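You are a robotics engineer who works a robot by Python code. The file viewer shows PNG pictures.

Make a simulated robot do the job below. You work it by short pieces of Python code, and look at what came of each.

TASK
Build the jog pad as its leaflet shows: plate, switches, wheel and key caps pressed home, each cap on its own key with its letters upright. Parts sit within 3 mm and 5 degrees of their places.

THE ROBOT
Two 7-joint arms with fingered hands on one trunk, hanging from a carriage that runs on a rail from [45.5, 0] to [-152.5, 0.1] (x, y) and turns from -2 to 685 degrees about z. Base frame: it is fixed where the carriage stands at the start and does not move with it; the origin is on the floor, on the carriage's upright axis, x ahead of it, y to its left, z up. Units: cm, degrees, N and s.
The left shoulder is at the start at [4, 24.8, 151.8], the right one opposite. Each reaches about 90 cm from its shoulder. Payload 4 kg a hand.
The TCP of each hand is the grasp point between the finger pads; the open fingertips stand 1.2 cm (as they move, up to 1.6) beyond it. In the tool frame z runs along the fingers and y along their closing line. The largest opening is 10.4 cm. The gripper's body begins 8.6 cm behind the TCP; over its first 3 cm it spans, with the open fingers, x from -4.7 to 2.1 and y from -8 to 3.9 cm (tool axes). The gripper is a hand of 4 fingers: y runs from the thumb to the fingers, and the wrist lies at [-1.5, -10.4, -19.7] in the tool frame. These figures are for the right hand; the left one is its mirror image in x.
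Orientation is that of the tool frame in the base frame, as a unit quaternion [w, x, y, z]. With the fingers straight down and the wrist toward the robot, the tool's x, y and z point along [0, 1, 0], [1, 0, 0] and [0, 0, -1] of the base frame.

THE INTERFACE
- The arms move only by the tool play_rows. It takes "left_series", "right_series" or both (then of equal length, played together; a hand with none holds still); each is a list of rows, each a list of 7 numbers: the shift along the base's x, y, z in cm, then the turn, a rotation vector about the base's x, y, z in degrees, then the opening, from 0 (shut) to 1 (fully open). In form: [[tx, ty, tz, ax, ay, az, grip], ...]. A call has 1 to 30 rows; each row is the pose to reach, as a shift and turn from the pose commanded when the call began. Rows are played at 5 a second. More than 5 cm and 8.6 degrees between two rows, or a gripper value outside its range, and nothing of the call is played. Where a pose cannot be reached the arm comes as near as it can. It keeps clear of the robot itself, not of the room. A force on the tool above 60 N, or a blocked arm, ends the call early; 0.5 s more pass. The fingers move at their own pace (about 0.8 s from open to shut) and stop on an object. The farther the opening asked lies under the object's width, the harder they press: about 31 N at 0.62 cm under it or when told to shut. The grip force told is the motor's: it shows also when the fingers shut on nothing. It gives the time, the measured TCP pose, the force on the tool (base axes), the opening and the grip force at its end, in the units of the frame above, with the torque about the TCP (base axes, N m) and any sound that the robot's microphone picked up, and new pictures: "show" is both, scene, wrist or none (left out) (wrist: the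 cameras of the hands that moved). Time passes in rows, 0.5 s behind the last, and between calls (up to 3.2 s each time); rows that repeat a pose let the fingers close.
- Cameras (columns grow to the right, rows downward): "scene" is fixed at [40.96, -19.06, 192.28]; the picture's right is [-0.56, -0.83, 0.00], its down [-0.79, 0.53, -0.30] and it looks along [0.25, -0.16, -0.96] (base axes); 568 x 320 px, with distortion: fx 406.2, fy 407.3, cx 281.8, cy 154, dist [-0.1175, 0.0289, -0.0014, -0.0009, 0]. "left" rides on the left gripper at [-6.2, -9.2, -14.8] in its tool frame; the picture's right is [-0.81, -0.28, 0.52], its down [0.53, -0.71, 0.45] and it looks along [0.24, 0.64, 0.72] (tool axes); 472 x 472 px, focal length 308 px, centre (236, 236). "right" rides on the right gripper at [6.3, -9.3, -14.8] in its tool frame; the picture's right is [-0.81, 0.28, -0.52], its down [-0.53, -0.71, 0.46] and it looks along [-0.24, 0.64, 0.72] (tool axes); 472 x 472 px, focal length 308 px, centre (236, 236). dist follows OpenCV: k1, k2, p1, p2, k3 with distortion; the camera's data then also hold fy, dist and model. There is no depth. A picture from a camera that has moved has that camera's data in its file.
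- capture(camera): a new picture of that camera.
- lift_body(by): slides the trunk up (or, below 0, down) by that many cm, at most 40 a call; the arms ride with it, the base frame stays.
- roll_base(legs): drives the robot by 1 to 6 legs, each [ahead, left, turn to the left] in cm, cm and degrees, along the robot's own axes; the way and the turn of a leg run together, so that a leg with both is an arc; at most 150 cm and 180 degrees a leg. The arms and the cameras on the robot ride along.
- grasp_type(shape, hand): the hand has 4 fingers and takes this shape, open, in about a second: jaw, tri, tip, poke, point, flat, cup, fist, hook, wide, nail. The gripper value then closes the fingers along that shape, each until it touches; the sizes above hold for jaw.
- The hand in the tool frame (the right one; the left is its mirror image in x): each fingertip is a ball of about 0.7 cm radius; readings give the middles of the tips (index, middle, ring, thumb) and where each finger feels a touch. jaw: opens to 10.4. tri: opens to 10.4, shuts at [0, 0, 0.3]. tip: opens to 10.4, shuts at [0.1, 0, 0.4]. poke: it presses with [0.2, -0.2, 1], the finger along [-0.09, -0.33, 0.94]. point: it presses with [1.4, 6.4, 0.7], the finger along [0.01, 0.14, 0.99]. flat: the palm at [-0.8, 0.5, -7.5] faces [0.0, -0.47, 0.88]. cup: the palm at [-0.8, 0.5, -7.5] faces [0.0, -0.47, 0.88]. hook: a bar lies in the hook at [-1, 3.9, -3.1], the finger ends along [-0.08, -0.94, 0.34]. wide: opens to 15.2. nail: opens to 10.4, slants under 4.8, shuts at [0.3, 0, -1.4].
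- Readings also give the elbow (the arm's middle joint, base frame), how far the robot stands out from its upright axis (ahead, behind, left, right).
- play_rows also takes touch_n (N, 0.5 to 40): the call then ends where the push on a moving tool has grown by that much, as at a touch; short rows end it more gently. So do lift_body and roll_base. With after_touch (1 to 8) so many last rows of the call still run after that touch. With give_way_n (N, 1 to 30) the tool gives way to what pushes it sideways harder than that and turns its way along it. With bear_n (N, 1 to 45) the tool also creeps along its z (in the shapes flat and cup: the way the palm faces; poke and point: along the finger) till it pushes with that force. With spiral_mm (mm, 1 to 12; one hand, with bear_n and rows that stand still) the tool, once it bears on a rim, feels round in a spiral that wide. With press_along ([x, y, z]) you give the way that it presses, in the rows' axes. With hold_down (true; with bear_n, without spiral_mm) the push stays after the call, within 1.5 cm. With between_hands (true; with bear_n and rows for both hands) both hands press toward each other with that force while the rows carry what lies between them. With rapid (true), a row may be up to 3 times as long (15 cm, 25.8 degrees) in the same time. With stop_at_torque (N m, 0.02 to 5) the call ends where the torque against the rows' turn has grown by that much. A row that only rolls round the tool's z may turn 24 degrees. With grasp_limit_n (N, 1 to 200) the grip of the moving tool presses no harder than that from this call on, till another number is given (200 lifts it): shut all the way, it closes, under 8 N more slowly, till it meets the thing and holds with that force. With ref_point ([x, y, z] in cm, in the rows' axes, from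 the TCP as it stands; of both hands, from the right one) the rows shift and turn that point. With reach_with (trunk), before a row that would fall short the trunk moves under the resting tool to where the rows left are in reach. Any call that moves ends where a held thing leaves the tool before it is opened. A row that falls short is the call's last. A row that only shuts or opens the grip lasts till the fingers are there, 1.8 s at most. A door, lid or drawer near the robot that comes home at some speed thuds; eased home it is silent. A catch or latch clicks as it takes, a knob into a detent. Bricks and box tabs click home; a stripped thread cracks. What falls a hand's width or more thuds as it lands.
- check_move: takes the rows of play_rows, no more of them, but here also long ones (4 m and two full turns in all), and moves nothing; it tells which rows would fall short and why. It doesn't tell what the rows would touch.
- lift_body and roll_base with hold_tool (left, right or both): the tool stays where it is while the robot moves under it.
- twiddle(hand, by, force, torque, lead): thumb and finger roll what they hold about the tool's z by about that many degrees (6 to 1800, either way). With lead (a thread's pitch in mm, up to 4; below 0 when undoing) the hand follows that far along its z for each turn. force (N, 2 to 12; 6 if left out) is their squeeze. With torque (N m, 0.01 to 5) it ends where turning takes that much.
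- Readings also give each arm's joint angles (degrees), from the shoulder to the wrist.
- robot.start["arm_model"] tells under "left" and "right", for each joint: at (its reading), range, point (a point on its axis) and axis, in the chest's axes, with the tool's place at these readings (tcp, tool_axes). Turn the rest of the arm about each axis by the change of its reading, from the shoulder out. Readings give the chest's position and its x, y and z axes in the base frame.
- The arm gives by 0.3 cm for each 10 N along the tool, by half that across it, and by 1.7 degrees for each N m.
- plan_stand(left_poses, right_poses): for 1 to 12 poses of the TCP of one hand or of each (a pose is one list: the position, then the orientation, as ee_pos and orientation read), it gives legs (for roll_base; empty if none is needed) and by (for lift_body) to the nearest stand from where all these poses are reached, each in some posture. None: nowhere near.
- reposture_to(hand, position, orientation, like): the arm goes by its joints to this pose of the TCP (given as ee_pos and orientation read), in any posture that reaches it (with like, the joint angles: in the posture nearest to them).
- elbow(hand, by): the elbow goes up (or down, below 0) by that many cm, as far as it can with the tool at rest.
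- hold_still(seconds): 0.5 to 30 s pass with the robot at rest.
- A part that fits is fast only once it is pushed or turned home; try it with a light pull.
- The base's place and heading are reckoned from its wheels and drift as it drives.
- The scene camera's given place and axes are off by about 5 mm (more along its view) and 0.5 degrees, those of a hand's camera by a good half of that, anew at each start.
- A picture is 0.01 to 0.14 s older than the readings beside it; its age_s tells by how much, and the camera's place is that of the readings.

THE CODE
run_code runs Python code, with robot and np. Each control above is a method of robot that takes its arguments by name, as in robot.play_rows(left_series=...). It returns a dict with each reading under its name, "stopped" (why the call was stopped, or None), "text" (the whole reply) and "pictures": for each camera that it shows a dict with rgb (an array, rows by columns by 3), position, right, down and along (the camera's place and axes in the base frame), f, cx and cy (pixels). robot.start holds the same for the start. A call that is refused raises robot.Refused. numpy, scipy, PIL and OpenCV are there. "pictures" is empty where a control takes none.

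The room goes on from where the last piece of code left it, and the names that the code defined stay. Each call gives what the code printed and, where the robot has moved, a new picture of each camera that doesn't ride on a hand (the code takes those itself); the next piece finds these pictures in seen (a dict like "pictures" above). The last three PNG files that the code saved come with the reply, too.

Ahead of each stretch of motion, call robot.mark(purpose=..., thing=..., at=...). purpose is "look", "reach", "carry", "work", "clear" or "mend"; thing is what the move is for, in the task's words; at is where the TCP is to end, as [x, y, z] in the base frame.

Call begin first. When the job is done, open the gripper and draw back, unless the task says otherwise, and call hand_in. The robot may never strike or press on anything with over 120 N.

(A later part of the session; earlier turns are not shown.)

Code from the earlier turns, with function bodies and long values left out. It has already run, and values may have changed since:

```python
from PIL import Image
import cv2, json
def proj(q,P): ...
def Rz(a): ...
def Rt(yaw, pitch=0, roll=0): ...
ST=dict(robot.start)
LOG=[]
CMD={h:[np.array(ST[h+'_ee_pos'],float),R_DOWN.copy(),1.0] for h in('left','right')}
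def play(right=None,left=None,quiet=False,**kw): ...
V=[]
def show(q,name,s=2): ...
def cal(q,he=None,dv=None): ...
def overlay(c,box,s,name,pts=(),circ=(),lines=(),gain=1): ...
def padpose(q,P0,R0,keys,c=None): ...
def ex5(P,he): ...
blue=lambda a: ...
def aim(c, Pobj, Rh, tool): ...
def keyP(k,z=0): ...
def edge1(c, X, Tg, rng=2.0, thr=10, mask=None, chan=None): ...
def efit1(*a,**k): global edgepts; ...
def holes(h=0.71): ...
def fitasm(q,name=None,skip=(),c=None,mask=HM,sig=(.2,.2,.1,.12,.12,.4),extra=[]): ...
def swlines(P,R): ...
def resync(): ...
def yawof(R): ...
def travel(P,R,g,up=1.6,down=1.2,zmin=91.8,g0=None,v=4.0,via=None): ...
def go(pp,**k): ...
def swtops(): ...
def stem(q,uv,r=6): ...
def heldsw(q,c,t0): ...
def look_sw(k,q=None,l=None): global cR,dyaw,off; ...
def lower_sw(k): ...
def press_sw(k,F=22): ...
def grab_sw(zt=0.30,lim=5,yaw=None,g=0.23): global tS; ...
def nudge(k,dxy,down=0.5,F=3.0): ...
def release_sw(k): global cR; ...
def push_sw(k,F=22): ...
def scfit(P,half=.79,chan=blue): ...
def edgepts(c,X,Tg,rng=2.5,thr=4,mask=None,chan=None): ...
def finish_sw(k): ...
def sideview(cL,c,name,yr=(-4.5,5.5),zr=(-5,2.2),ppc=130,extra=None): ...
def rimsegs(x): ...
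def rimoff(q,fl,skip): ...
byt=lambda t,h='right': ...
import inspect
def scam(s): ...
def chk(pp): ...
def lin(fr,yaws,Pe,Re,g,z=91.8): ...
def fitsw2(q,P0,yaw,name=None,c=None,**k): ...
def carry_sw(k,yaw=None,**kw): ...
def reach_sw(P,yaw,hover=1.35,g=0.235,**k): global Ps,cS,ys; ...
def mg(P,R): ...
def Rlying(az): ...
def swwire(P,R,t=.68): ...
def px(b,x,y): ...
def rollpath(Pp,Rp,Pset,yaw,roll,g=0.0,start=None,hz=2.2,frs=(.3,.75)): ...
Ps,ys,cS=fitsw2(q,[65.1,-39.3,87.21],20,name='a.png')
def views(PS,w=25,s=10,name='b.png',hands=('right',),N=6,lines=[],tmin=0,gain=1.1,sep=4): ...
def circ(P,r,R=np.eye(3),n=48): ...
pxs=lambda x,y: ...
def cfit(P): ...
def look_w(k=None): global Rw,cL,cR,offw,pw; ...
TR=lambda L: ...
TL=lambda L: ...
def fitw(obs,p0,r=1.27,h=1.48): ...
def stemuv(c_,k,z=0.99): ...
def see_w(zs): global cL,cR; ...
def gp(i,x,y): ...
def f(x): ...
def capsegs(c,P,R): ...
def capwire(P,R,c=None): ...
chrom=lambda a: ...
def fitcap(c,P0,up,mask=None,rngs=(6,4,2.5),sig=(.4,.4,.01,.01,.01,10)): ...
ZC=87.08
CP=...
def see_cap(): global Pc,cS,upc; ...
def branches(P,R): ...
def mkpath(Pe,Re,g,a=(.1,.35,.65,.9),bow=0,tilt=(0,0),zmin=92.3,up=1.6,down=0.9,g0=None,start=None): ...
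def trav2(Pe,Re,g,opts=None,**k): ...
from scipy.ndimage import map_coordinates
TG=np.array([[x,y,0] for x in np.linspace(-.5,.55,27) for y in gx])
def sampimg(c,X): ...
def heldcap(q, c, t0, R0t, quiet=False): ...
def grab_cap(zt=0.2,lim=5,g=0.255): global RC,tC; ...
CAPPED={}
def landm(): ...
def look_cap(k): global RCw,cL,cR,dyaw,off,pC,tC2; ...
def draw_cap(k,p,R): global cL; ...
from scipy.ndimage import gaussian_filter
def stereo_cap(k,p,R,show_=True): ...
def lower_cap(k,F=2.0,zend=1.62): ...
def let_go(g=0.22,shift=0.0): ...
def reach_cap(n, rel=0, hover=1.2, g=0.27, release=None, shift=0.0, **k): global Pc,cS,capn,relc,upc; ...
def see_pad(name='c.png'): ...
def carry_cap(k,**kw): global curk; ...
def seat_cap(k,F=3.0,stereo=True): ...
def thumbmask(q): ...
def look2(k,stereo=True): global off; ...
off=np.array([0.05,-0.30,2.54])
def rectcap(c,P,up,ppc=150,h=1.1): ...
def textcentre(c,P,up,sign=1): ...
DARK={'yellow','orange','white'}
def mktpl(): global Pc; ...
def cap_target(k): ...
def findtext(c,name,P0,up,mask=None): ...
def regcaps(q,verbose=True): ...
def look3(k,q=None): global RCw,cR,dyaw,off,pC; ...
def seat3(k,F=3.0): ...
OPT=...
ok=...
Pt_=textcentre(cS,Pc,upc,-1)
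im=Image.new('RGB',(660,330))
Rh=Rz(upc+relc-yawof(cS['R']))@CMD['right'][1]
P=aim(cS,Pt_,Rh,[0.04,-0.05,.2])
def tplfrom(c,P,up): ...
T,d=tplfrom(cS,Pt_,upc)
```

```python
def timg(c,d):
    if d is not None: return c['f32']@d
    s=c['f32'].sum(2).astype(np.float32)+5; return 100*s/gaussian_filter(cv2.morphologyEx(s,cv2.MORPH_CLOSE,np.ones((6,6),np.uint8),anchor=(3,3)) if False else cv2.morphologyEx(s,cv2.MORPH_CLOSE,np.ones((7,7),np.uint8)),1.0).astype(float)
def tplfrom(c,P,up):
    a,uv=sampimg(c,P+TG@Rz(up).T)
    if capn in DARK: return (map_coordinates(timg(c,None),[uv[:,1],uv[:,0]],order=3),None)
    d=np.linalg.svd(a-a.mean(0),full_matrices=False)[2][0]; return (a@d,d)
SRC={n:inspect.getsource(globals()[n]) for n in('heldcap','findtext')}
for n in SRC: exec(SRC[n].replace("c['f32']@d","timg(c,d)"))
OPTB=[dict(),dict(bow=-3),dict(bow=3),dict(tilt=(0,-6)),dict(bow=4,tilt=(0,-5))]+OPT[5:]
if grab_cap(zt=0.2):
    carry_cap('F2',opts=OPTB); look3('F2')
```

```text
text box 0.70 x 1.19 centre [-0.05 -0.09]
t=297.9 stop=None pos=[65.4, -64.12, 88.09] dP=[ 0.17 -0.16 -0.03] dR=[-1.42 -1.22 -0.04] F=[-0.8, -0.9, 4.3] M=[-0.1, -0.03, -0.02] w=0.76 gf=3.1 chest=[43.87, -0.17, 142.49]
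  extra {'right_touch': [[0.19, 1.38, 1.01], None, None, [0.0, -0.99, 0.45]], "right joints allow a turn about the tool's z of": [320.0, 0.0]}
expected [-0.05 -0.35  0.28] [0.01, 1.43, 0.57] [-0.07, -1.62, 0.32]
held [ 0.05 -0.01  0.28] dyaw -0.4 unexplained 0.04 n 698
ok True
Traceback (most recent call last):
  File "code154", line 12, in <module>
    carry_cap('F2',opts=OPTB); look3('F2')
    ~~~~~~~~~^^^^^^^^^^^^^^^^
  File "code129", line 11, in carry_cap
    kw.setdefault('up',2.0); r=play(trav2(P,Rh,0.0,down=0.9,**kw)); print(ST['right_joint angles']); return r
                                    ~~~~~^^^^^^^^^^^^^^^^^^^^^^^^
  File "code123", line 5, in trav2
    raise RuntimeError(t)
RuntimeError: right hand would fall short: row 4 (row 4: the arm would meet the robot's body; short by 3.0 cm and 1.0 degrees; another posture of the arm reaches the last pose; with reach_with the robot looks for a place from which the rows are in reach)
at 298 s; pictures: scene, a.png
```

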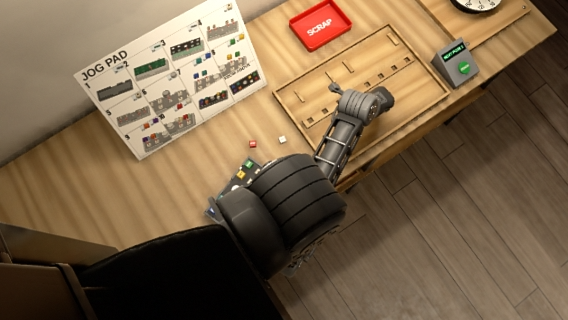

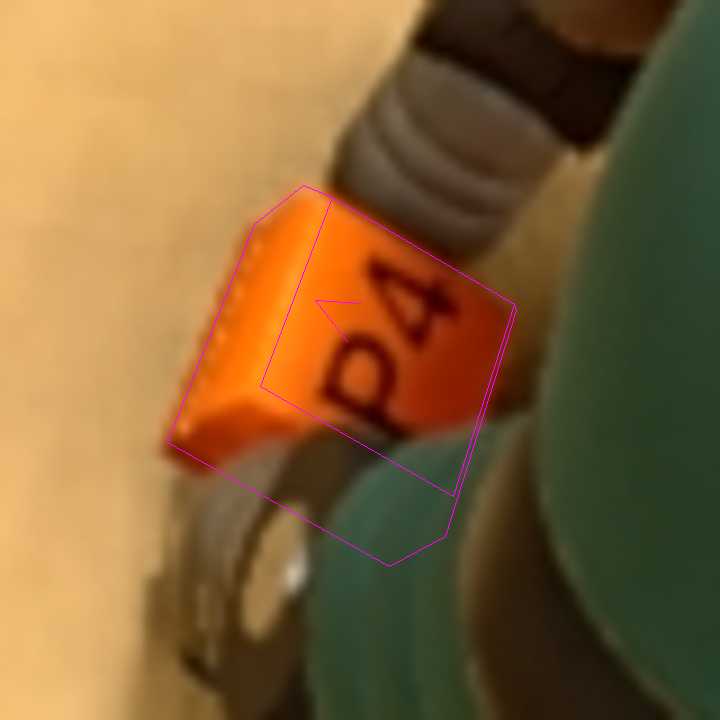

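```python
P,Rh=cap_target('F2'); print(P,yawof(Rh),ST['right_joint angles'],ST['right_elbow'])
for kw in [dict(),dict(bow=-3),dict(bow=3),dict(bow=-7),dict(bow=7),dict(tilt=(0,-8)),dict(tilt=(0,8)),dict(tilt=(8,0)),dict(tilt=(-8,0)),dict(tilt=(0,-15)),dict(tilt=(15,0)),dict(tilt=(10,-10)),dict(zmin=96)]:
    pp=mkpath(P,Rh,0.0,up=2.0,down=0.9,**kw); print(kw,len(pp),chk(pp)[:175])
```

```text
[ 63.37 -17.91  90.8 ] -69.91624703720699 [-4.6, -9.3, 62.2, 101.7, 163.5, 57.1, -151.0] [46.64, -22.29, 110.31]
{} 14 right hand would fall short: row 2, 3, 4, 5, 6, 7, 8, 9, 10, 11, 12, 13, 14 (row 2: the arm would meet the robot's body; short by 0.4 cm and 0.0 degrees; another posture of th
{'bow': -3} 15 right hand would fall short: row 5 (row 5: the arm would meet the robot's body; short by 4.0 cm and 1.0 degrees; another posture of the arm reaches the last pose; with reach_w
{'bow': 3} 15 right hand would fall short: row 2, 3, 4, 5, 6, 7, 8, 9, 10, 11, 12, 13, 14, 15 (row 2: the arm would meet the robot's body; short by 1.2 cm and 0.0 degrees; another posture o
{'bow': -7} 15 every row is in reach
{'bow': 7} 15 right hand would fall short: row 2, 3, 4, 5, 6, 7, 8, 9, 10, 11, 12, 13, 14, 15 (row 2: the arm would meet the robot's body; short by 1.7 cm and 0.0 degrees; another posture o
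{'tilt': (0, -8)} 14 right hand would fall short: row 2, 3, 4, 5, 6, 7, 8, 9, 10, 11, 12, 13, 14 (row 2: the arm would meet the robot's body; short by 2.3 cm and 2.0 degrees; another posture of th
{'tilt': (0, 8)} 14 every row is in reach
{'tilt': (8, 0)} 14 right hand would fall short: row 2, 3, 4, 5, 6, 7, 8, 9, 10, 11, 12, 13, 14 (row 2: the arm would meet the robot's body; short by 1.3 cm and 1.0 degrees; another posture of th
{'tilt': (-8, 0)} 14 right hand would fall short: row 3, 4 (row 3: the arm would meet the robot's body; short by 3.6 cm and 2.0 degrees; another posture of the arm reaches the last pose; with reac
{'tilt': (0, -15)} 14 right hand would fall short: row 2, 3, 4, 5, 6, 7, 8, 9, 10, 11, 12, 13, 14 (row 2: the arm would meet the robot's body; short by 2.8 cm and 4.0 degrees; another posture of th
{'tilt': (15, 0)} 14 right hand would fall short: row 2, 3, 4, 5, 6, 7, 8, 9, 10, 11, 12, 13, 14 (row 2: the arm would meet the robot's body; short by 1.5 cm and 2.0 degrees; another posture of th
{'tilt': (10, -10)} 14 right hand would fall short: row 2, 3, 4, 5, 6, 7, 8, 9, 10, 11, 12, 13, 14 (row 2: the arm would meet the robot's body; short by 2.6 cm and 4.0 degrees; another posture of th
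{'zmin': 96} 16 right hand would fall short: row 3, 4, 5, 6, 7, 8, 9, 10, 11, 12, 13, 14, 15, 16 (row 3: the arm would meet the robot's body; short by 2.4 cm and 0.0 degrees; another posture
at 298 s; pictures: scene
```

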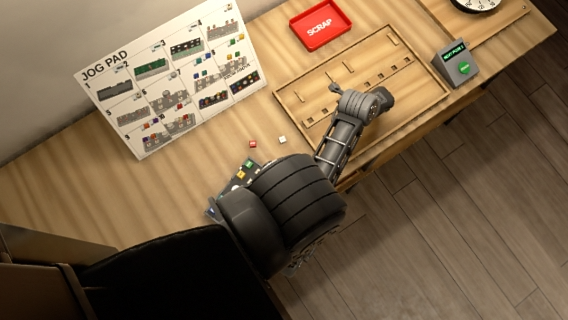

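```python
P0,R0,_=CMD['right']; st=[P0+[0,0,.3],R0,0.0]
pp=[[P0+[0,0,.12],R0,0.0],st]+mkpath(P,Rh,0.0,up=1.8,down=0.9,bow=-5,tilt=(0,7),start=st); t=chk(pp+[[P-[0,0,1],Rh,0]]); print(t)
if 'every row' in t:
    robot.mark(purpose='carry',thing='orange key cap',at=(P-[0,0,.65]).round(2).tolist())
    r=play(pp); print(ST['right_joint angles'],ST['right_elbow']); look3('F2')
```

```text
every row is in reach
t=301.8 stop=None pos=[63.4, -17.95, 90.83] dP=[ 0.03 -0.04  0.03] dR=[-0.83 -1.61  0.19] F=[0.2, -0.6, 0.9] M=[0.0, 0.02, 0.02] w=0.69 gf=4.8 chest=[43.86, -0.13, 142.45]
  extra {'right_touch': [[0.11, 0.69, 0.48], None, None, [-0.04, -1.04, 0.48]], "right joints allow a turn about the tool's z of": [30.0, -110.0]}
[-39.4, 9.5, -34.0, 123.9, 129.0, 93.8, -76.3] [29.09, -28.51, 115.83]
  B1 blue [ 0.24 -0.04  0.  ] dyaw -0.0 e 0.07
  B2 teal [ 0.24 -0.04  0.  ] dyaw 0.6 e 0.05
  B3 yellow [ 0.24 -0.01  0.  ] dyaw -2.5 e 0.11
  B4 green [0.24 0.01 0.  ] dyaw -0.2 e 0.06
  F1 purple [ 0.23 -0.04  0.  ] dyaw -0.5 e 0.06
reg [ 0.23  0.07  0.01  0.2   0.11 -0.03] text px [-0.03  0.13  0.03  0.09  0.02 -0.05  0.06 -0.02 -0.09  0.02] edges 79
held [ 0.11 -0.15  0.28] dyaw 0.7 unexplained 0.03 n 638
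dz 0.17 off [-0.12  0.15  2.58] dyaw 0.9
at 302 s; pictures: scene, a.png
```

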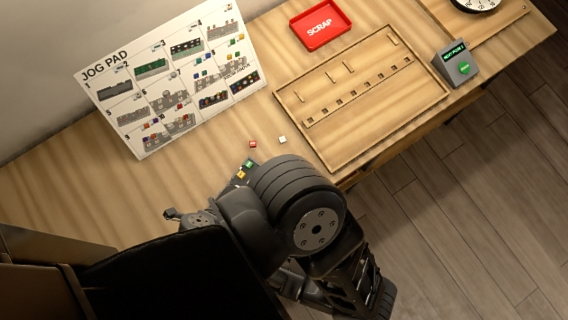

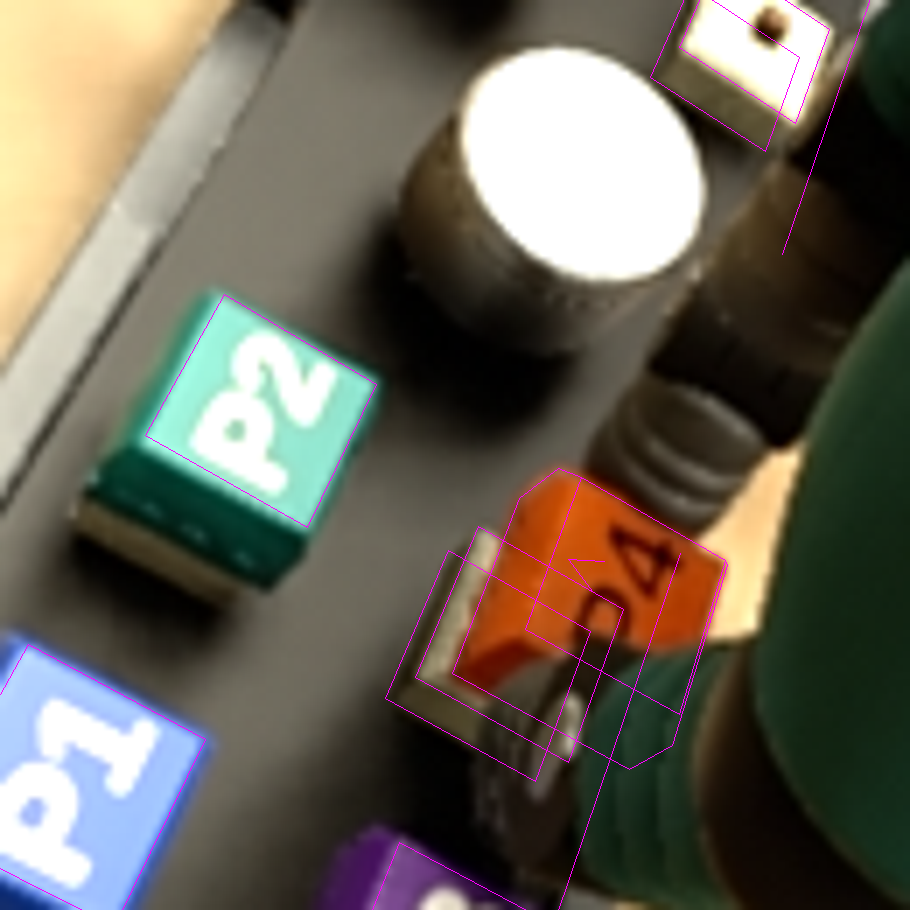

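```python
off=off+[-0.02,-0.03,-0.05]; seat3('F2')
```

```text
t=303.9 stop=stopped in row 7 (right hand): the force on the tool changed by as much as was asked; the commanded pose now lies on the row's line, as far along as the tool got pos=[63.52, -17.98, 90.03] dP=[0. 0. 0.] dR=[-0.98 -1.5   0.23] F=[-0.4, -0.3, 1.3] M=[-0.01, 0.02, 0.02] w=0.89 gf=5.0 chest=[43.85, -0.12, 142.45]
  extra {'right_touch': [[0.08, 0.75, 0.42], None, None, [0.09, -1.08, 0.47]], "right joints allow a turn about the tool's z of": [30.0, -110.0], 'heard': 'snap', 'stopped in row 7 (right hand)': "the force on the tool changed by as much as was asked; the commanded pose now lies on the row's line, as far along as the tool got"}
  B1 blue [0.21 0.01 0.  ] dyaw -0.0 e 0.07
  B2 teal [0.22 0.02 0.  ] dyaw 0.6 e 0.05
  B3 yellow [0.21 0.04 0.  ] dyaw -2.1 e 0.11
  B4 green [0.22 0.06 0.  ] dyaw -0.1 e 0.05
  F1 purple [0.2  0.01 0.  ] dyaw -0.7 e 0.05
reg [ 0.19  0.11  0.01  0.18  0.11 -0.03] text px [-0.02  0.11  0.04  0.03  0.   -0.02  0.04 -0.03 -0.07  0.07] edges 76
held [ 0.09 -0.11  0.28] dyaw -0.3 unexplained 0.04 n 566
dz 0.16 off [-0.03 -0.06  1.89] dyaw -0.8
snap True
at 304 s; pictures: scene, a.png
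```

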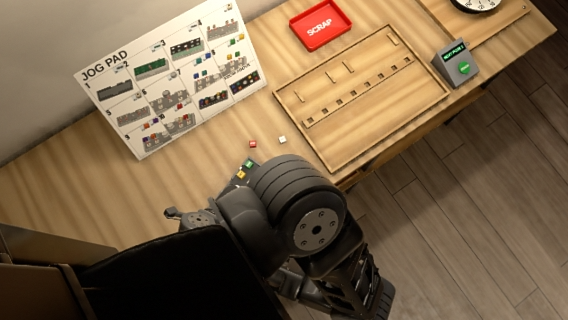

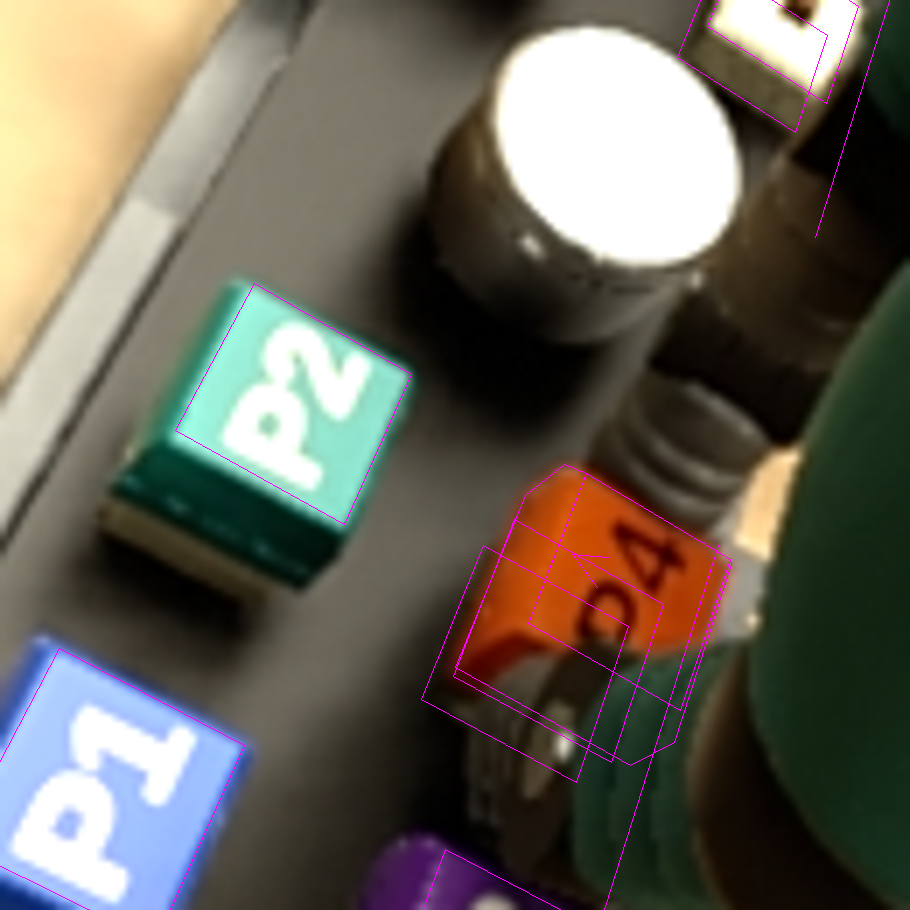

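```python
Pw=CP['white'][0]+[0,0,1.25]; Rw_=Rt(80,1); PF3=keyP('F3',2.75); RF3=Rt(-70,1)
good=[]
OP2=[dict(),dict(bow=-3),dict(bow=3),dict(a=(.2,.6,.85,.98)),dict(a=(.02,.2,.5,.85)),dict(tilt=(0,-7)),dict(tilt=(0,7)),dict(tilt=(7,0)),dict(tilt=(-7,0))]
for kw in OP2:
    pp=mkpath(Pw,Rw_,.27,**kw); t=chk(pp); print(kw,len(pp),t[:150])
    if 'every row' in t: good.append((kw,pp))
for kw,pp in good[:2]:
    for kw2 in OP2[:5]:
        p2=mkpath(PF3,RF3,0,start=[Pw,Rw_,0],up=1.0,**kw2); print('   ',kw,kw2,chk(pp+p2)[:150])
```

```text
{} 22 every row is in reach
{'bow': -3} 22 every row is in reach
{'bow': 3} 22 right hand would fall short: row 17, 18, 19, 20 (row 17: joint 3, 5 at its end (1 is at the shoulder); short by 1.0 cm and 8.0 degrees; another postur
{'a': (0.2, 0.6, 0.85, 0.98)} 23 right hand would fall short: row 17, 18, 19, 20, 21 (row 17: joint 3, 5 at its end (1 is at the shoulder); short by 0.4 cm and 2.0 degrees; another po
{'a': (0.02, 0.2, 0.5, 0.85)} 23 every row is in reach
{'tilt': (0, -7)} 22 right hand would fall short: row 20, 21, 22 (row 20: joint 1 at its end (1 is at the shoulder); short by 0.9 cm and 2.0 degrees; another posture of th
{'tilt': (0, 7)} 22 right hand would fall short: row 9, 10, 11, 12, 13, 14, 15, 16, 17, 18, 19, 20, 21 (row 9: joint 5 at its end (1 is at the shoulder); short by 1.1 cm 
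{'tilt': (7, 0)} 22 right hand would fall short: row 20, 21, 22 (row 20: joint 1 at its end (1 is at the shoulder); short by 1.5 cm and 4.0 degrees; another posture of th
{'tilt': (-7, 0)} 22 right hand would fall short: row 15, 16, 17, 18, 19, 20, 21, 22 (row 15: joint 5 at its end (1 is at the shoulder); short by 0.4 cm and 3.0 degrees; a
    {} {} every row is in reach
    {} {'bow': -3} every row is in reach
    {} {'bow': 3} every row is in reach
    {} {'a': (0.2, 0.6, 0.85, 0.98)} every row is in reach
    {} {'a': (0.02, 0.2, 0.5, 0.85)} every row is in reach
    {'bow': -3} {} every row is in reach
    {'bow': -3} {'bow': -3} every row is in reach
    {'bow': -3} {'bow': 3} every row is in reach
    {'bow': -3} {'a': (0.2, 0.6, 0.85, 0.98)} every row is in reach
    {'bow': -3} {'a': (0.02, 0.2, 0.5, 0.85)} every row is in reach
at 304 s; pictures: scene
```

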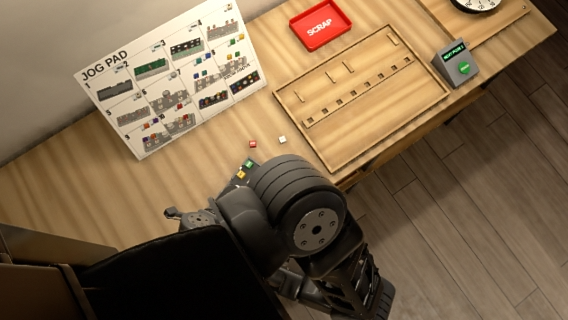

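```python
q=reach_cap('white',rel=-90,hover=1.25,release=0.205,shift=0.08,up=1.8,opts=[dict(bow=-2.5),dict(bow=-3),dict()]); show(q,'b.png')
Pt_=textcentre(cS,Pc,upc,-1); im=Image.new('RGB',(660,330)); im.paste(rectcap(cS,Pc,upc),(0,0)); im.paste(rectcap(cS,Pt_,upc),(330,0)); im.save('c.png')
```

```text
path {'bow': -2.5} 22 rows
t=305.1 stop=None pos=[63.63, -18.16, 90.2] dP=[ 0.08 -0.1   0.17] dR=[-0.96 -1.61  0.23] F=[2.2, -0.8, 0.1] M=[0.02, 0.01, -0.01] w=2.32 gf=0.0 chest=[43.87, -0.15, 142.45]
  extra {'right_touch': [None, None, None, [0.39, -2.93, 0.47]], "right joints allow a turn about the tool's z of": [30.0, -110.0]}
path {'bow': -2.5} 22 rows
t=311.6 stop=None pos=[72.22, -39.17, 88.33] dP=[ 0.   -0.08  0.  ] dR=[1.43 0.94 0.01] F=[0.3, 0.3, 0.3] M=[0.03, -0.02, -0.02] w=2.48 gf=0.0 chest=[43.86, -0.13, 142.46]
  extra {"right joints allow a turn about the tool's z of": [40.0, -150.0]}
[21.2, 81.5, -74.2, 97.7, 131.0, -34.5, -106.4]
white [ 72.03 -39.18  87.08] 168.1 (27, 44, 0.16) tool [ 0.3  -0.07  1.33] hand yaw 79.9
text box 0.34 x 1.25 centre [-0.04  0.05]
at 312 s; pictures: scene, a.png, b.png, c.png
```

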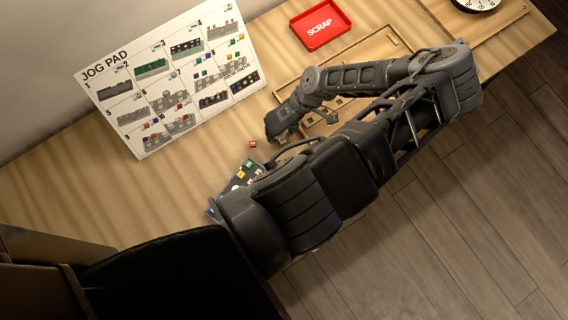

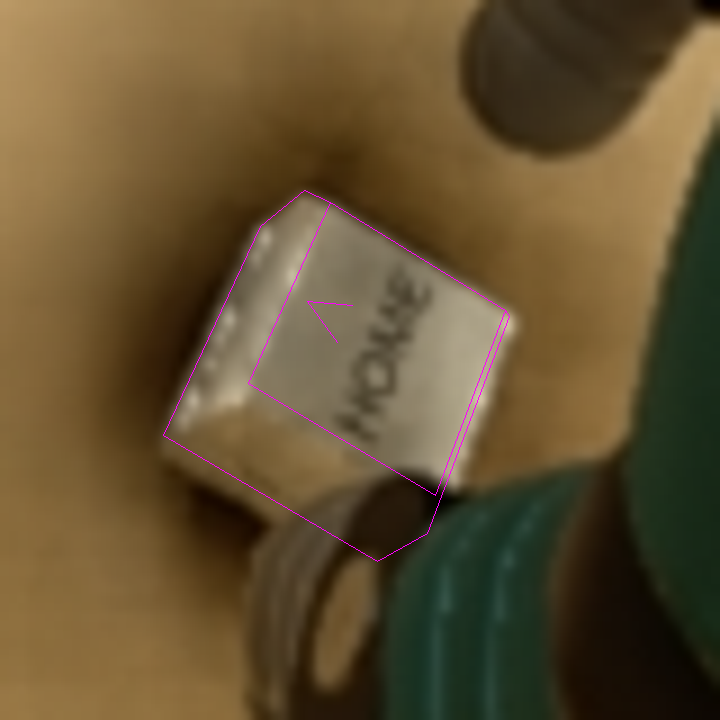

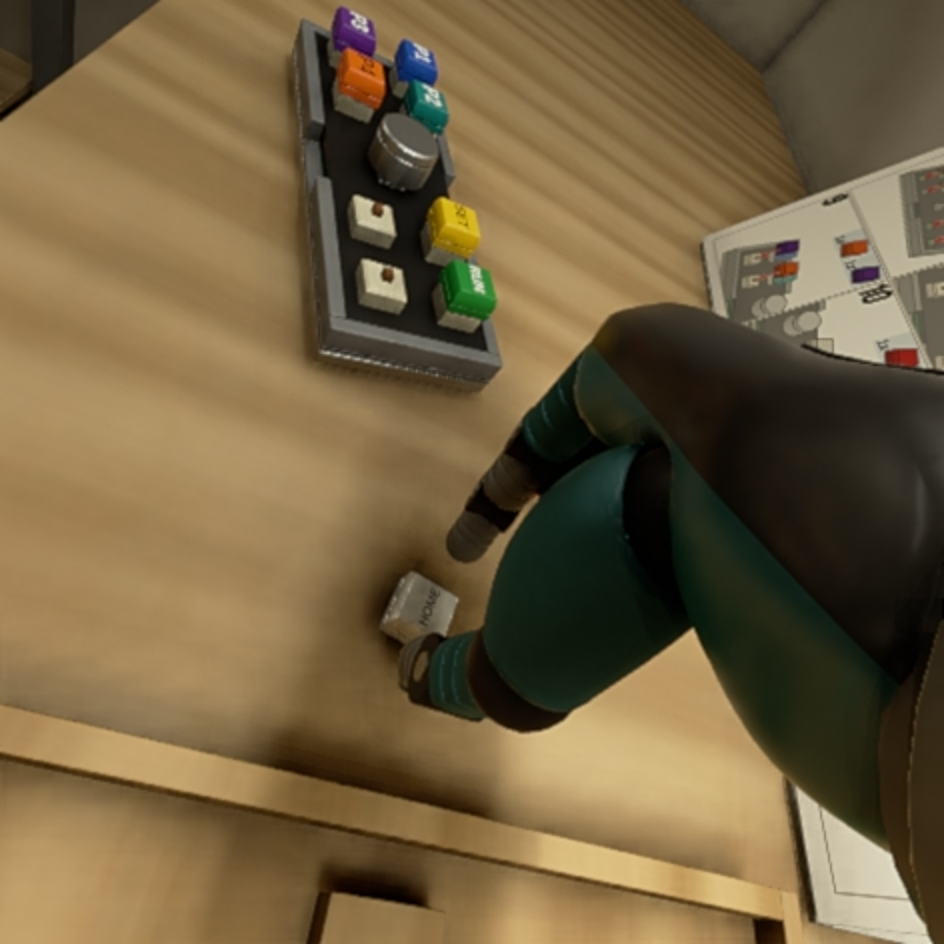

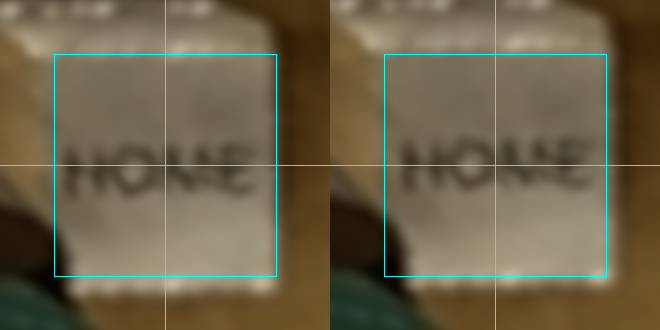

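```python
upc=169.3
if grab_cap(zt=0.24):
    P,Rh=cap_target('F3'); curk='F3'; pp=None
    for kw in OP2:
        p_=mkpath(P,Rh,0.0,up=2.0,down=0.9,**kw); t=chk(p_+[[P-[0,0,1],Rh,0]]); print(kw,t[:120])
        if 'every row' in t: pp=p_; break
    print([round(yawof(x[1])) for x in p_])
    if pp:
        robot.mark(purpose='carry',thing='white key cap',at=(P-[0,0,.65]).round(2).tolist())
        r=play(pp); print(ST['right_joint angles'],ST['right_elbow']); look3('F3')
```

```text
text box 0.34 x 1.24 centre [-0.04  0.06]
t=313.5 stop=None pos=[72.06, -39.11, 87.3] dP=[0.09 0.   0.05] dR=[1.43 0.92 0.18] F=[-0.1, 0.1, 0.6] M=[0.02, 0.04, 0.02] w=1.16 gf=5.6 chest=[43.86, -0.13, 142.46]
  extra {'right_touch': [[0.11, 0.72, 0.52], None, None, [0.08, -1.01, 0.46]], "right joints allow a turn about the tool's z of": [30.0, -150.0]}
expected [-0.01 -0.09  0.22] [0.12, 1.19, 0.37] [0.01, -1.61, 0.29]
held [ 0.04 -0.18  0.22] dyaw 3.0 unexplained 0.10 n 594
ok True
{} every row is in reach
[77, 70, 63, 55, 48, 40, 33, 25, 18, 10, 2, -5, -13, -20, -28, -35, -43, -50, -58, -66, -72, -73]
t=318.8 stop=None pos=[66.18, -25.73, 90.87] dP=[ 0.01 -0.15  0.14] dR=[-1.04 -1.24  0.22] F=[-0.2, 0.5, 0.0] M=[0.01, 0.01, -0.01] w=1.18 gf=5.2 chest=[43.67, -0.07, 142.55]
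  extra {'right_touch': [[0.07, 0.79, 0.6], None, None, [0.06, -0.97, 0.45]], "right joints allow a turn about the tool's z of": [50.0, -120.0]}
[-26.2, 34.3, -37.4, 126.8, 154.8, 103.3, -61.7] [37.63, -41.92, 116.35]
  B2 teal [ 0.13 -0.11  0.  ] dyaw 0.6 e 0.09
  B3 yellow [ 0.12 -0.08  0.  ] dyaw -2.1 e 0.08
  B4 green [ 0.13 -0.06  0.  ] dyaw -0.1 e 0.04
  F2 orange [ 0.11 -0.12  0.  ] dyaw -0.8 e 0.10
reg [ 0.14 -0.06 -0.03  0.09  0.14  0.03] text px [ 0.22  0.12  0.04 -0.07  0.06 -0.1  -0.26 -0.01] edges 45
held [ 0.14 -0.19  0.22] dyaw -3.6 unexplained 0.10 n 547
dz 0.10 off [-0.08  0.02  2.66] dyaw -3.3
at 319 s; pictures: scene, a.png
```

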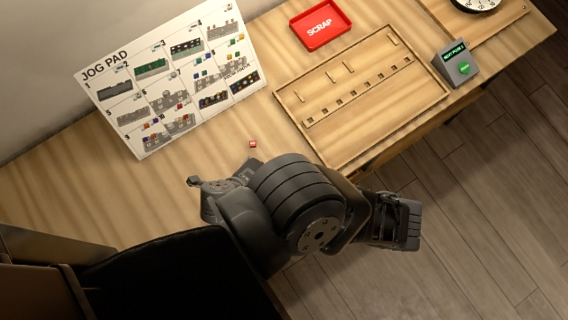

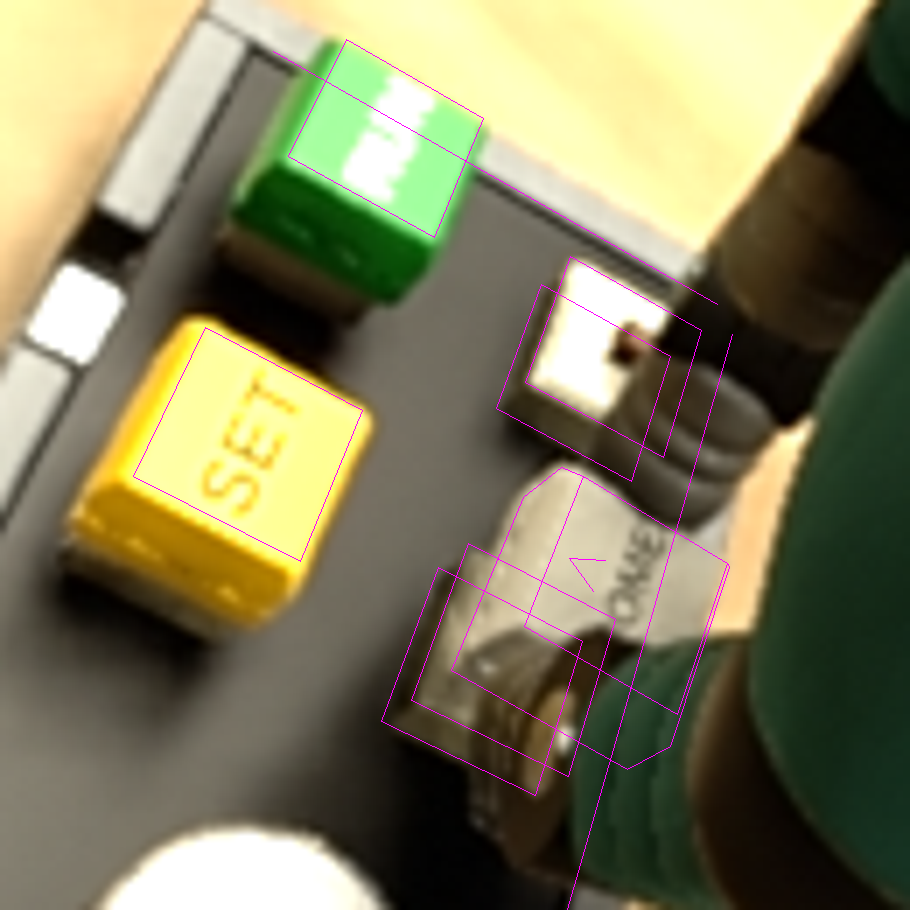

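```python
seat3('F3')
```

```text
t=320.3 stop=stopped in row 5 (right hand): the force on the tool changed by as much as was asked; the commanded pose now lies on the row's line, as far along as the tool got pos=[66.3, -25.62, 90.48] dP=[0. 0. 0.] dR=[-1.01 -1.28  0.12] F=[-0.1, 0.9, 0.5] M=[0.04, 0.02, -0.02] w=1.12 gf=4.6 chest=[43.67, -0.09, 142.52]
  extra {'right_touch': [[0.05, 0.72, 0.57], None, None, [0.12, -0.94, 0.58]], "right joints allow a turn about the tool's z of": [60.0, -110.0], 'stopped in row 5 (right hand)': "the force on the tool changed by as much as was asked; the commanded pose now lies on the row's line, as far along as the tool got"}
  B2 teal [ 0.23 -0.06  0.  ] dyaw 0.7 e 0.10
  B3 yellow [ 0.24 -0.02  0.  ] dyaw -2.1 e 0.08
  B4 green [0.24 0.01 0.  ] dyaw 0.3 e 0.03
  F2 orange [ 0.22 -0.07  0.  ] dyaw -1.1 e 0.11
reg [ 0.22  0.02 -0.05  0.09  0.13  0.11] text px [ 0.2   0.09  0.05 -0.07  0.05 -0.1  -0.24  0.02] edges 42
held [ 0.21 -0.31  0.22] dyaw -2.2 unexplained 0.32 n 492
dz 0.08 off [0.07 0.1  2.24] dyaw 0.5
snap False
at 320 s; pictures: scene, a.png
```

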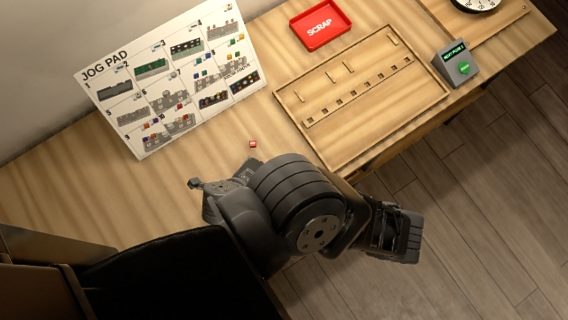

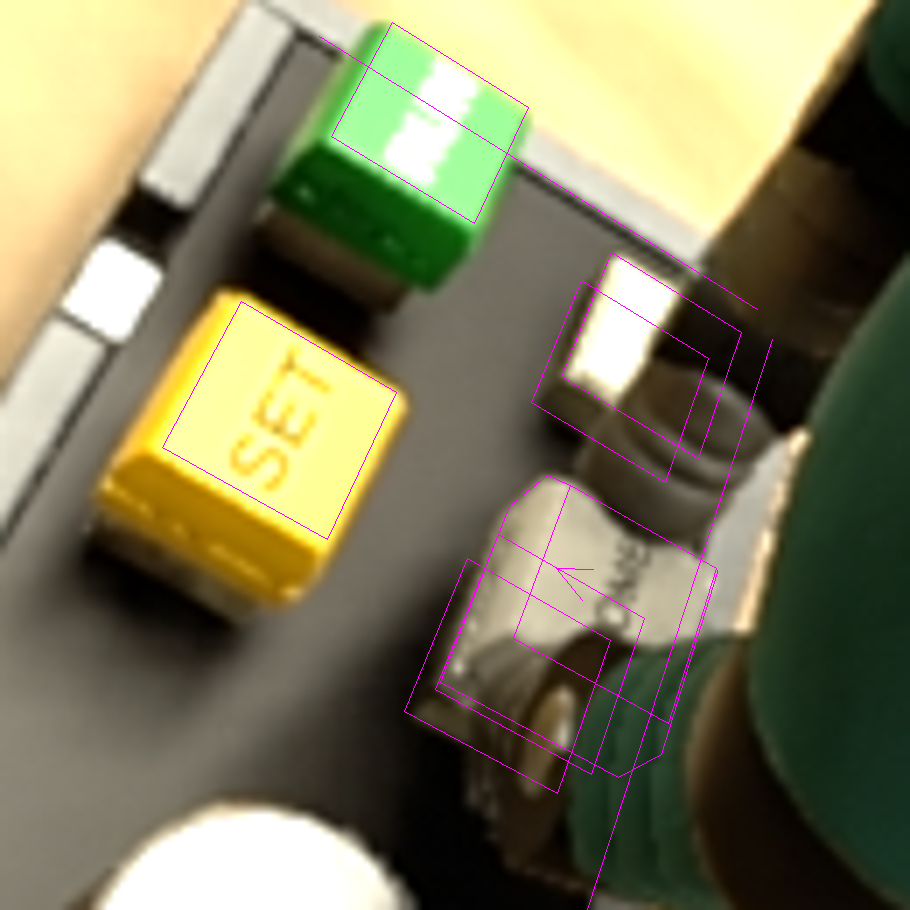

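```python
print(LOG[-1]['text'])
qs=[x for x in V if x['hand']=='right'][-3:]
im=Image.new('RGB',(1680,560))
for i,x in enumerate(qs): im.paste(overlay(cal(x),(183,268,253,338),8,'b.png',lines=[],gain=1.5),(560*i,0))
im.save('b.png')
for L_ in LOG[-3:]: print(L_['time'],L_['right_fingertips'],L_.get('right_touch'))
```

```text
time: 320.3
left_ee_pos: [70.8, 22.17, 97.6]
left_orientation: [0.1, 0.956, 0.275, 0.031]
left_contact_force: [-0.4, 0.5, -0.4]
left_moment: [-0.01, 0.0, -0.02]
left_width: 1.42
left_gripper_force: 0.1
left_shape: jaw
left_fingertips: [[-0.61, 1.48, 0.42], [1.12, 1.58, 0.37], [2.7, 1.48, -0.03], [-0.01, -1.64, 0.29]]
left_joint angles: [33.4, 87.0, -92.3, 130.7, -5.3, -4.0, 48.7]
left_elbow: [50.16, 56.92, 138.36]
right_ee_pos: [66.3, -25.62, 90.48]
right_orientation: [0.002, 0.985, 0.173, 0.008]
right_contact_force: [-0.1, 0.9, 0.5]
right_moment: [0.04, 0.02, -0.02]
right_width: 1.12
right_gripper_force: 4.6
right_shape: tip
right_fingertips: [[0.07, 1.07, 0.37], [-0.8, -0.4, -5.69], [-2.57, -0.51, -6.4], [0.06, -1.51, 0.32]]
right_touch: [[0.05, 0.72, 0.57], -, -, [0.12, -0.94, 0.58]]
right_joint angles: [-29.4, 31.5, -34.3, 126.4, 151.3, 99.6, -66.4]
right_elbow: [35.73, -40.4, 116.47]
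right joints allow a turn about the tool's z of: [60.0, -110.0]
trunk travel left (down, up): [-54.7, 21.6]
robot x, y, heading: [43.74, -0.03, -0.1]
stands out: [32.6, 15.5, 64.0, 48.2]
chest position: [43.67, -0.09, 142.52]
chest axes: [[1.0, 0.0015, -0.0001], [-0.0015, 1.0, 0.0], [0.0001, 0.0, 1.0]]
stopped in row 5 (right hand): the force on the tool changed by as much as was asked; the commanded pose now lies on the row's line, as far along as the tool got
313.5 [[0.12, 1.19, 0.37], [-0.9, -0.3, -5.06], [-2.47, -0.71, -5.89], [0.01, -1.61, 0.29]] [[0.11, 0.72, 0.52], None, None, [0.08, -1.01, 0.46]]
318.8 [[0.12, 1.19, 0.37], [-0.8, -0.4, -5.69], [-2.57, -0.51, -6.4], [0.06, -1.51, 0.32]] [[0.07, 0.79, 0.6], None, None, [0.06, -0.97, 0.45]]
320.3 [[0.07, 1.07, 0.37], [-0.8, -0.4, -5.69], [-2.57, -0.51, -6.4], [0.06, -1.51, 0.32]] [[0.05, 0.72, 0.57], None, None, [0.12, -0.94, 0.58]]
at 320 s; pictures: b.png
```

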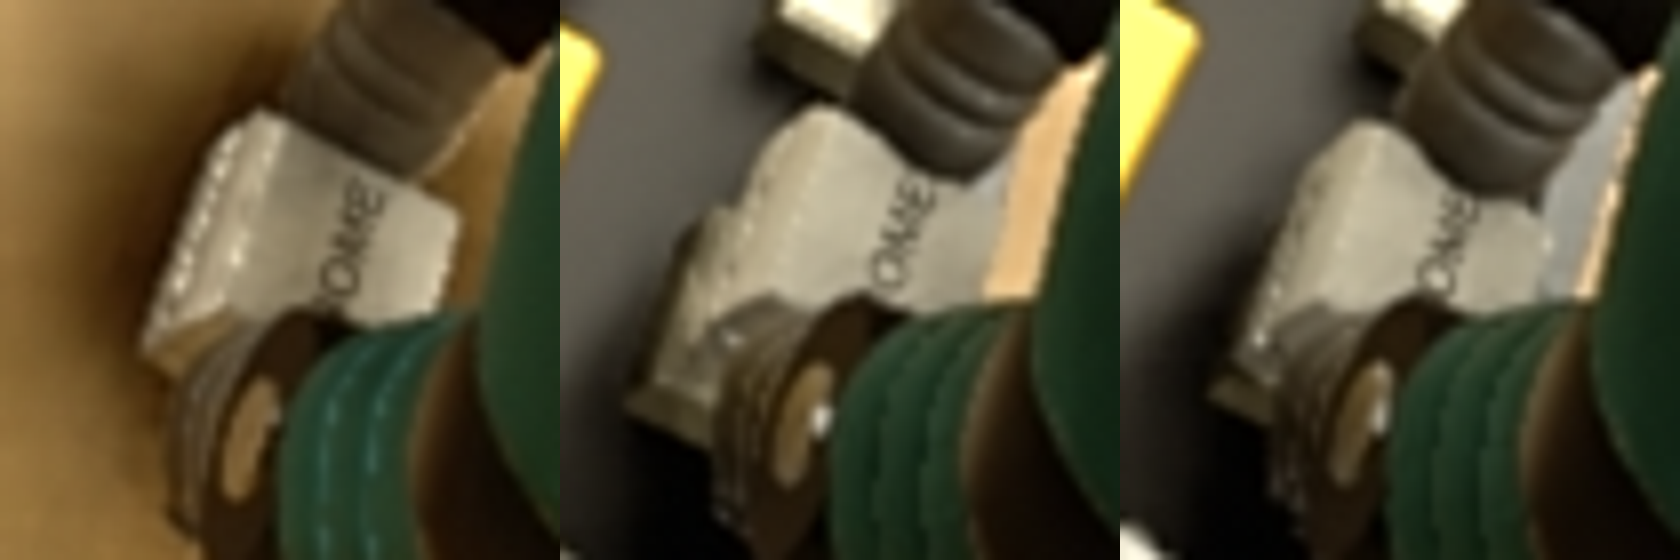

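```python
P=CMD['right'][0].copy(); Rh=CMD['right'][1]
r=play([[P-[0,0,z],Rh,0] for z in (0.1,0.22,0.34,0.46,0.58)],touch_n=6); print(r.get('heard'))
look3('F3'); qs=[x for x in V if x['hand']=='right'][-2:]
im=Image.new('RGB',(1120,560))
for i,x in enumerate(qs): im.paste(overlay(cal(x),(183,268,253,338),8,'b.png',lines=[],gain=1.5),(560*i,0))
im.save('b.png')
```

```text
t=321.8 stop=stopped in row 5 (right hand): the force on the tool changed by as much as was asked; the commanded pose now lies on the row's line, as far along as the tool got pos=[66.31, -25.6, 90.28] dP=[0. 0. 0.] dR=[-0.88 -1.38  0.23] F=[-2.0, 0.3, 2.0] M=[-0.03, 0.03, 0.0] w=1.13 gf=5.3 chest=[43.67, -0.09, 142.57]
  extra {'right_touch': [[0.08, 0.62, 0.52], None, None, [0.05, -1.13, 0.48]], "right joints allow a turn about the tool's z of": [60.0, -110.0], 'heard': 'snap', 'stopped in row 5 (right hand)': "the force on the tool changed by as much as was asked; the commanded pose now lies on the row's line, as far along as the tool got"}
snap
  B2 teal [ 0.16 -0.03  0.  ] dyaw 0.6 e 0.10
  B3 yellow [ 0.17 -0.01  0.  ] dyaw -2.1 e 0.09
  B4 green [0.18 0.01 0.  ] dyaw 0.1 e 0.04
  F2 orange [ 0.14 -0.04  0.  ] dyaw -0.9 e 0.10
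reg [ 0.16  0.03 -0.02  0.09  0.13  0.12] text px [ 0.22  0.12  0.03 -0.07  0.07 -0.07 -0.26 -0.02] edges 39
held [ 0.14 -0.35  0.22] dyaw -2.9 unexplained 0.19 n 483
dz 0.12 off [0.05 0.16 2.19] dyaw -0.2
at 322 s; pictures: scene, a.png, b.png
```

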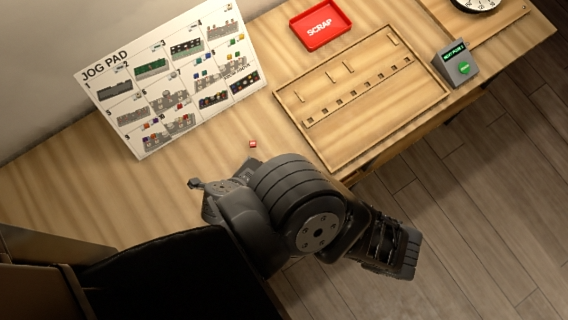

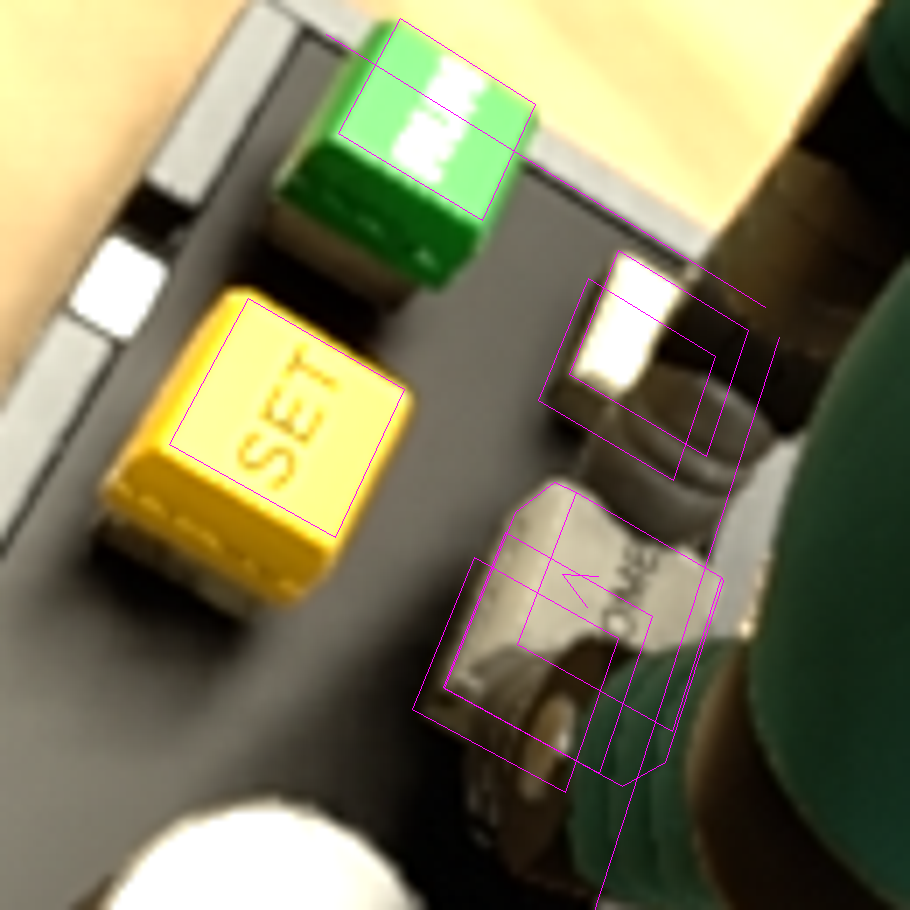

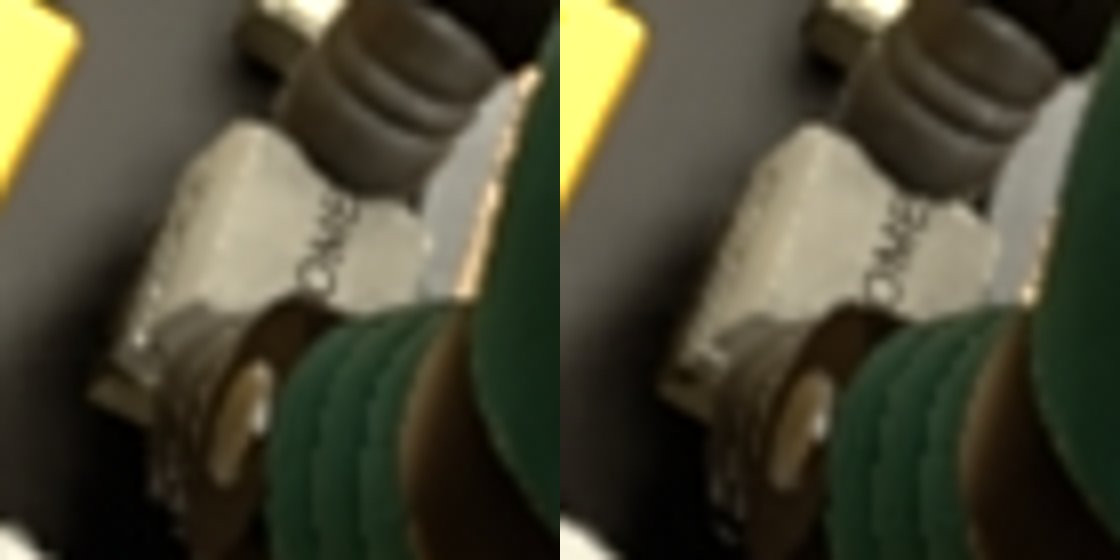

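```python
CAPPED['F3']='white'
q=[x for x in V if x['hand']=='right'][-1]; c=cal(q); uv=proj(c,[75.5,-31.7,87.08])[0]; print(uv)
best=None
for up0 in(-20,-30):
    P,up,i=fitcap(c,[75.5,-31.7,ZC],up0,rngs=(8,6,4,2.5)); print(P,up,i)
u,v=proj(c,P)[0].round().astype(int); overlay(c,(u-30,v-30,u+30,v+30),10,'a.png',lines=capwire(P,Rz(up),c),gain=1.0); rectcap(c,P,up).save('b.png')
```

```text
[174.22 177.24]
[ 75.66 -31.66  87.08] -28.89739949940778 (42, 42, 0.24)
[ 75.66 -31.66  87.08] -28.90082358660032 (42, 42, 0.24)
at 322 s; pictures: a.png, b.png
```

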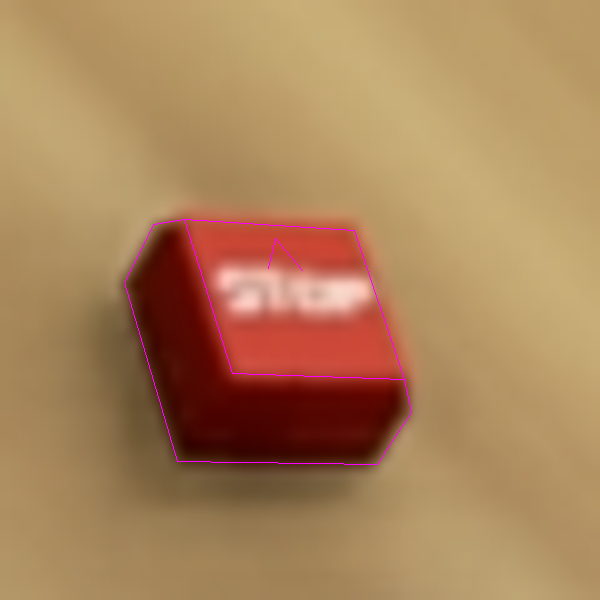

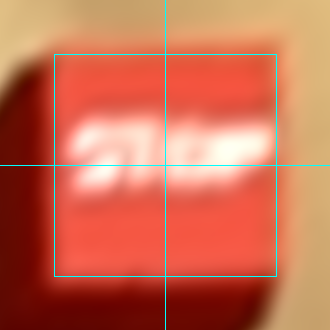

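```python
CP['red']=(np.array([75.55,-31.7,ZC]),-28.0); Pr=CP['red'][0]+[0,0,1.25]; Rr=Rt(-118,1); PF4=keyP('F4',2.75); sel=None
for kw in OP2:
    pp=mkpath(Pr,Rr,.27,up=1.8,**kw); p2=mkpath(PF4,Rt(-70,1),0,start=[Pr,Rr,0],up=1.0); t=chk(pp+[[Pr-[0,0,1.1],Rr,.27]]+p2); print(kw,len(pp),t[:150])
    if 'every row' in t: sel=kw; break
if sel is not None:
    q=reach_cap('red',rel=-90,hover=1.25,release=0.21,up=1.8,opts=[sel])
    Pt_=textcentre(cS,Pc,upc,1); im=Image.new('RGB',(660,330)); im.paste(rectcap(cS,Pc,upc),(0,0)); im.paste(rectcap(cS,Pt_,upc),(330,0)); im.save('c.png')
```

```text
{} 9 every row is in reach
path {} 9 rows
t=323.1 stop=None pos=[66.44, -25.71, 90.25] dP=[ 0.13 -0.11 -0.03] dR=[-0.88 -1.38  0.23] F=[-0.4, 0.6, -1.0] M=[0.02, -0.01, -0.03] w=2.18 gf=0.0 chest=[43.68, -0.09, 142.58]
  extra {'left_mean force': [-0.1, -0.1, 0.05], 'right_mean force': [-0.03, 0.49, 1.0], "right joints allow a turn about the tool's z of": [60.0, -110.0]}
path {} 9 rows
t=325.3 stop=None pos=[75.55, -31.59, 88.25] dP=[ 0.    0.11 -0.08] dR=[-1.83 -0.48 -0.03] F=[-0.3, -0.1, -0.1] M=[-0.03, -0.01, -0.01] w=2.69 gf=0.1 chest=[43.68, -0.09, 142.59]
  extra {"right joints allow a turn about the tool's z of": [20.0, -90.0]}
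[-12.5, -2.1, -3.6, 103.6, 143.4, 108.5, -64.4]
red [ 75.7  -31.8   87.08] -28.7 (29, 44, 0.16) tool [0.1  0.05 1.22] hand yaw -118.0
text box 0.41 x 1.34 centre [-0.03 -0.07]
at 325 s; pictures: scene, a.png, c.png
```

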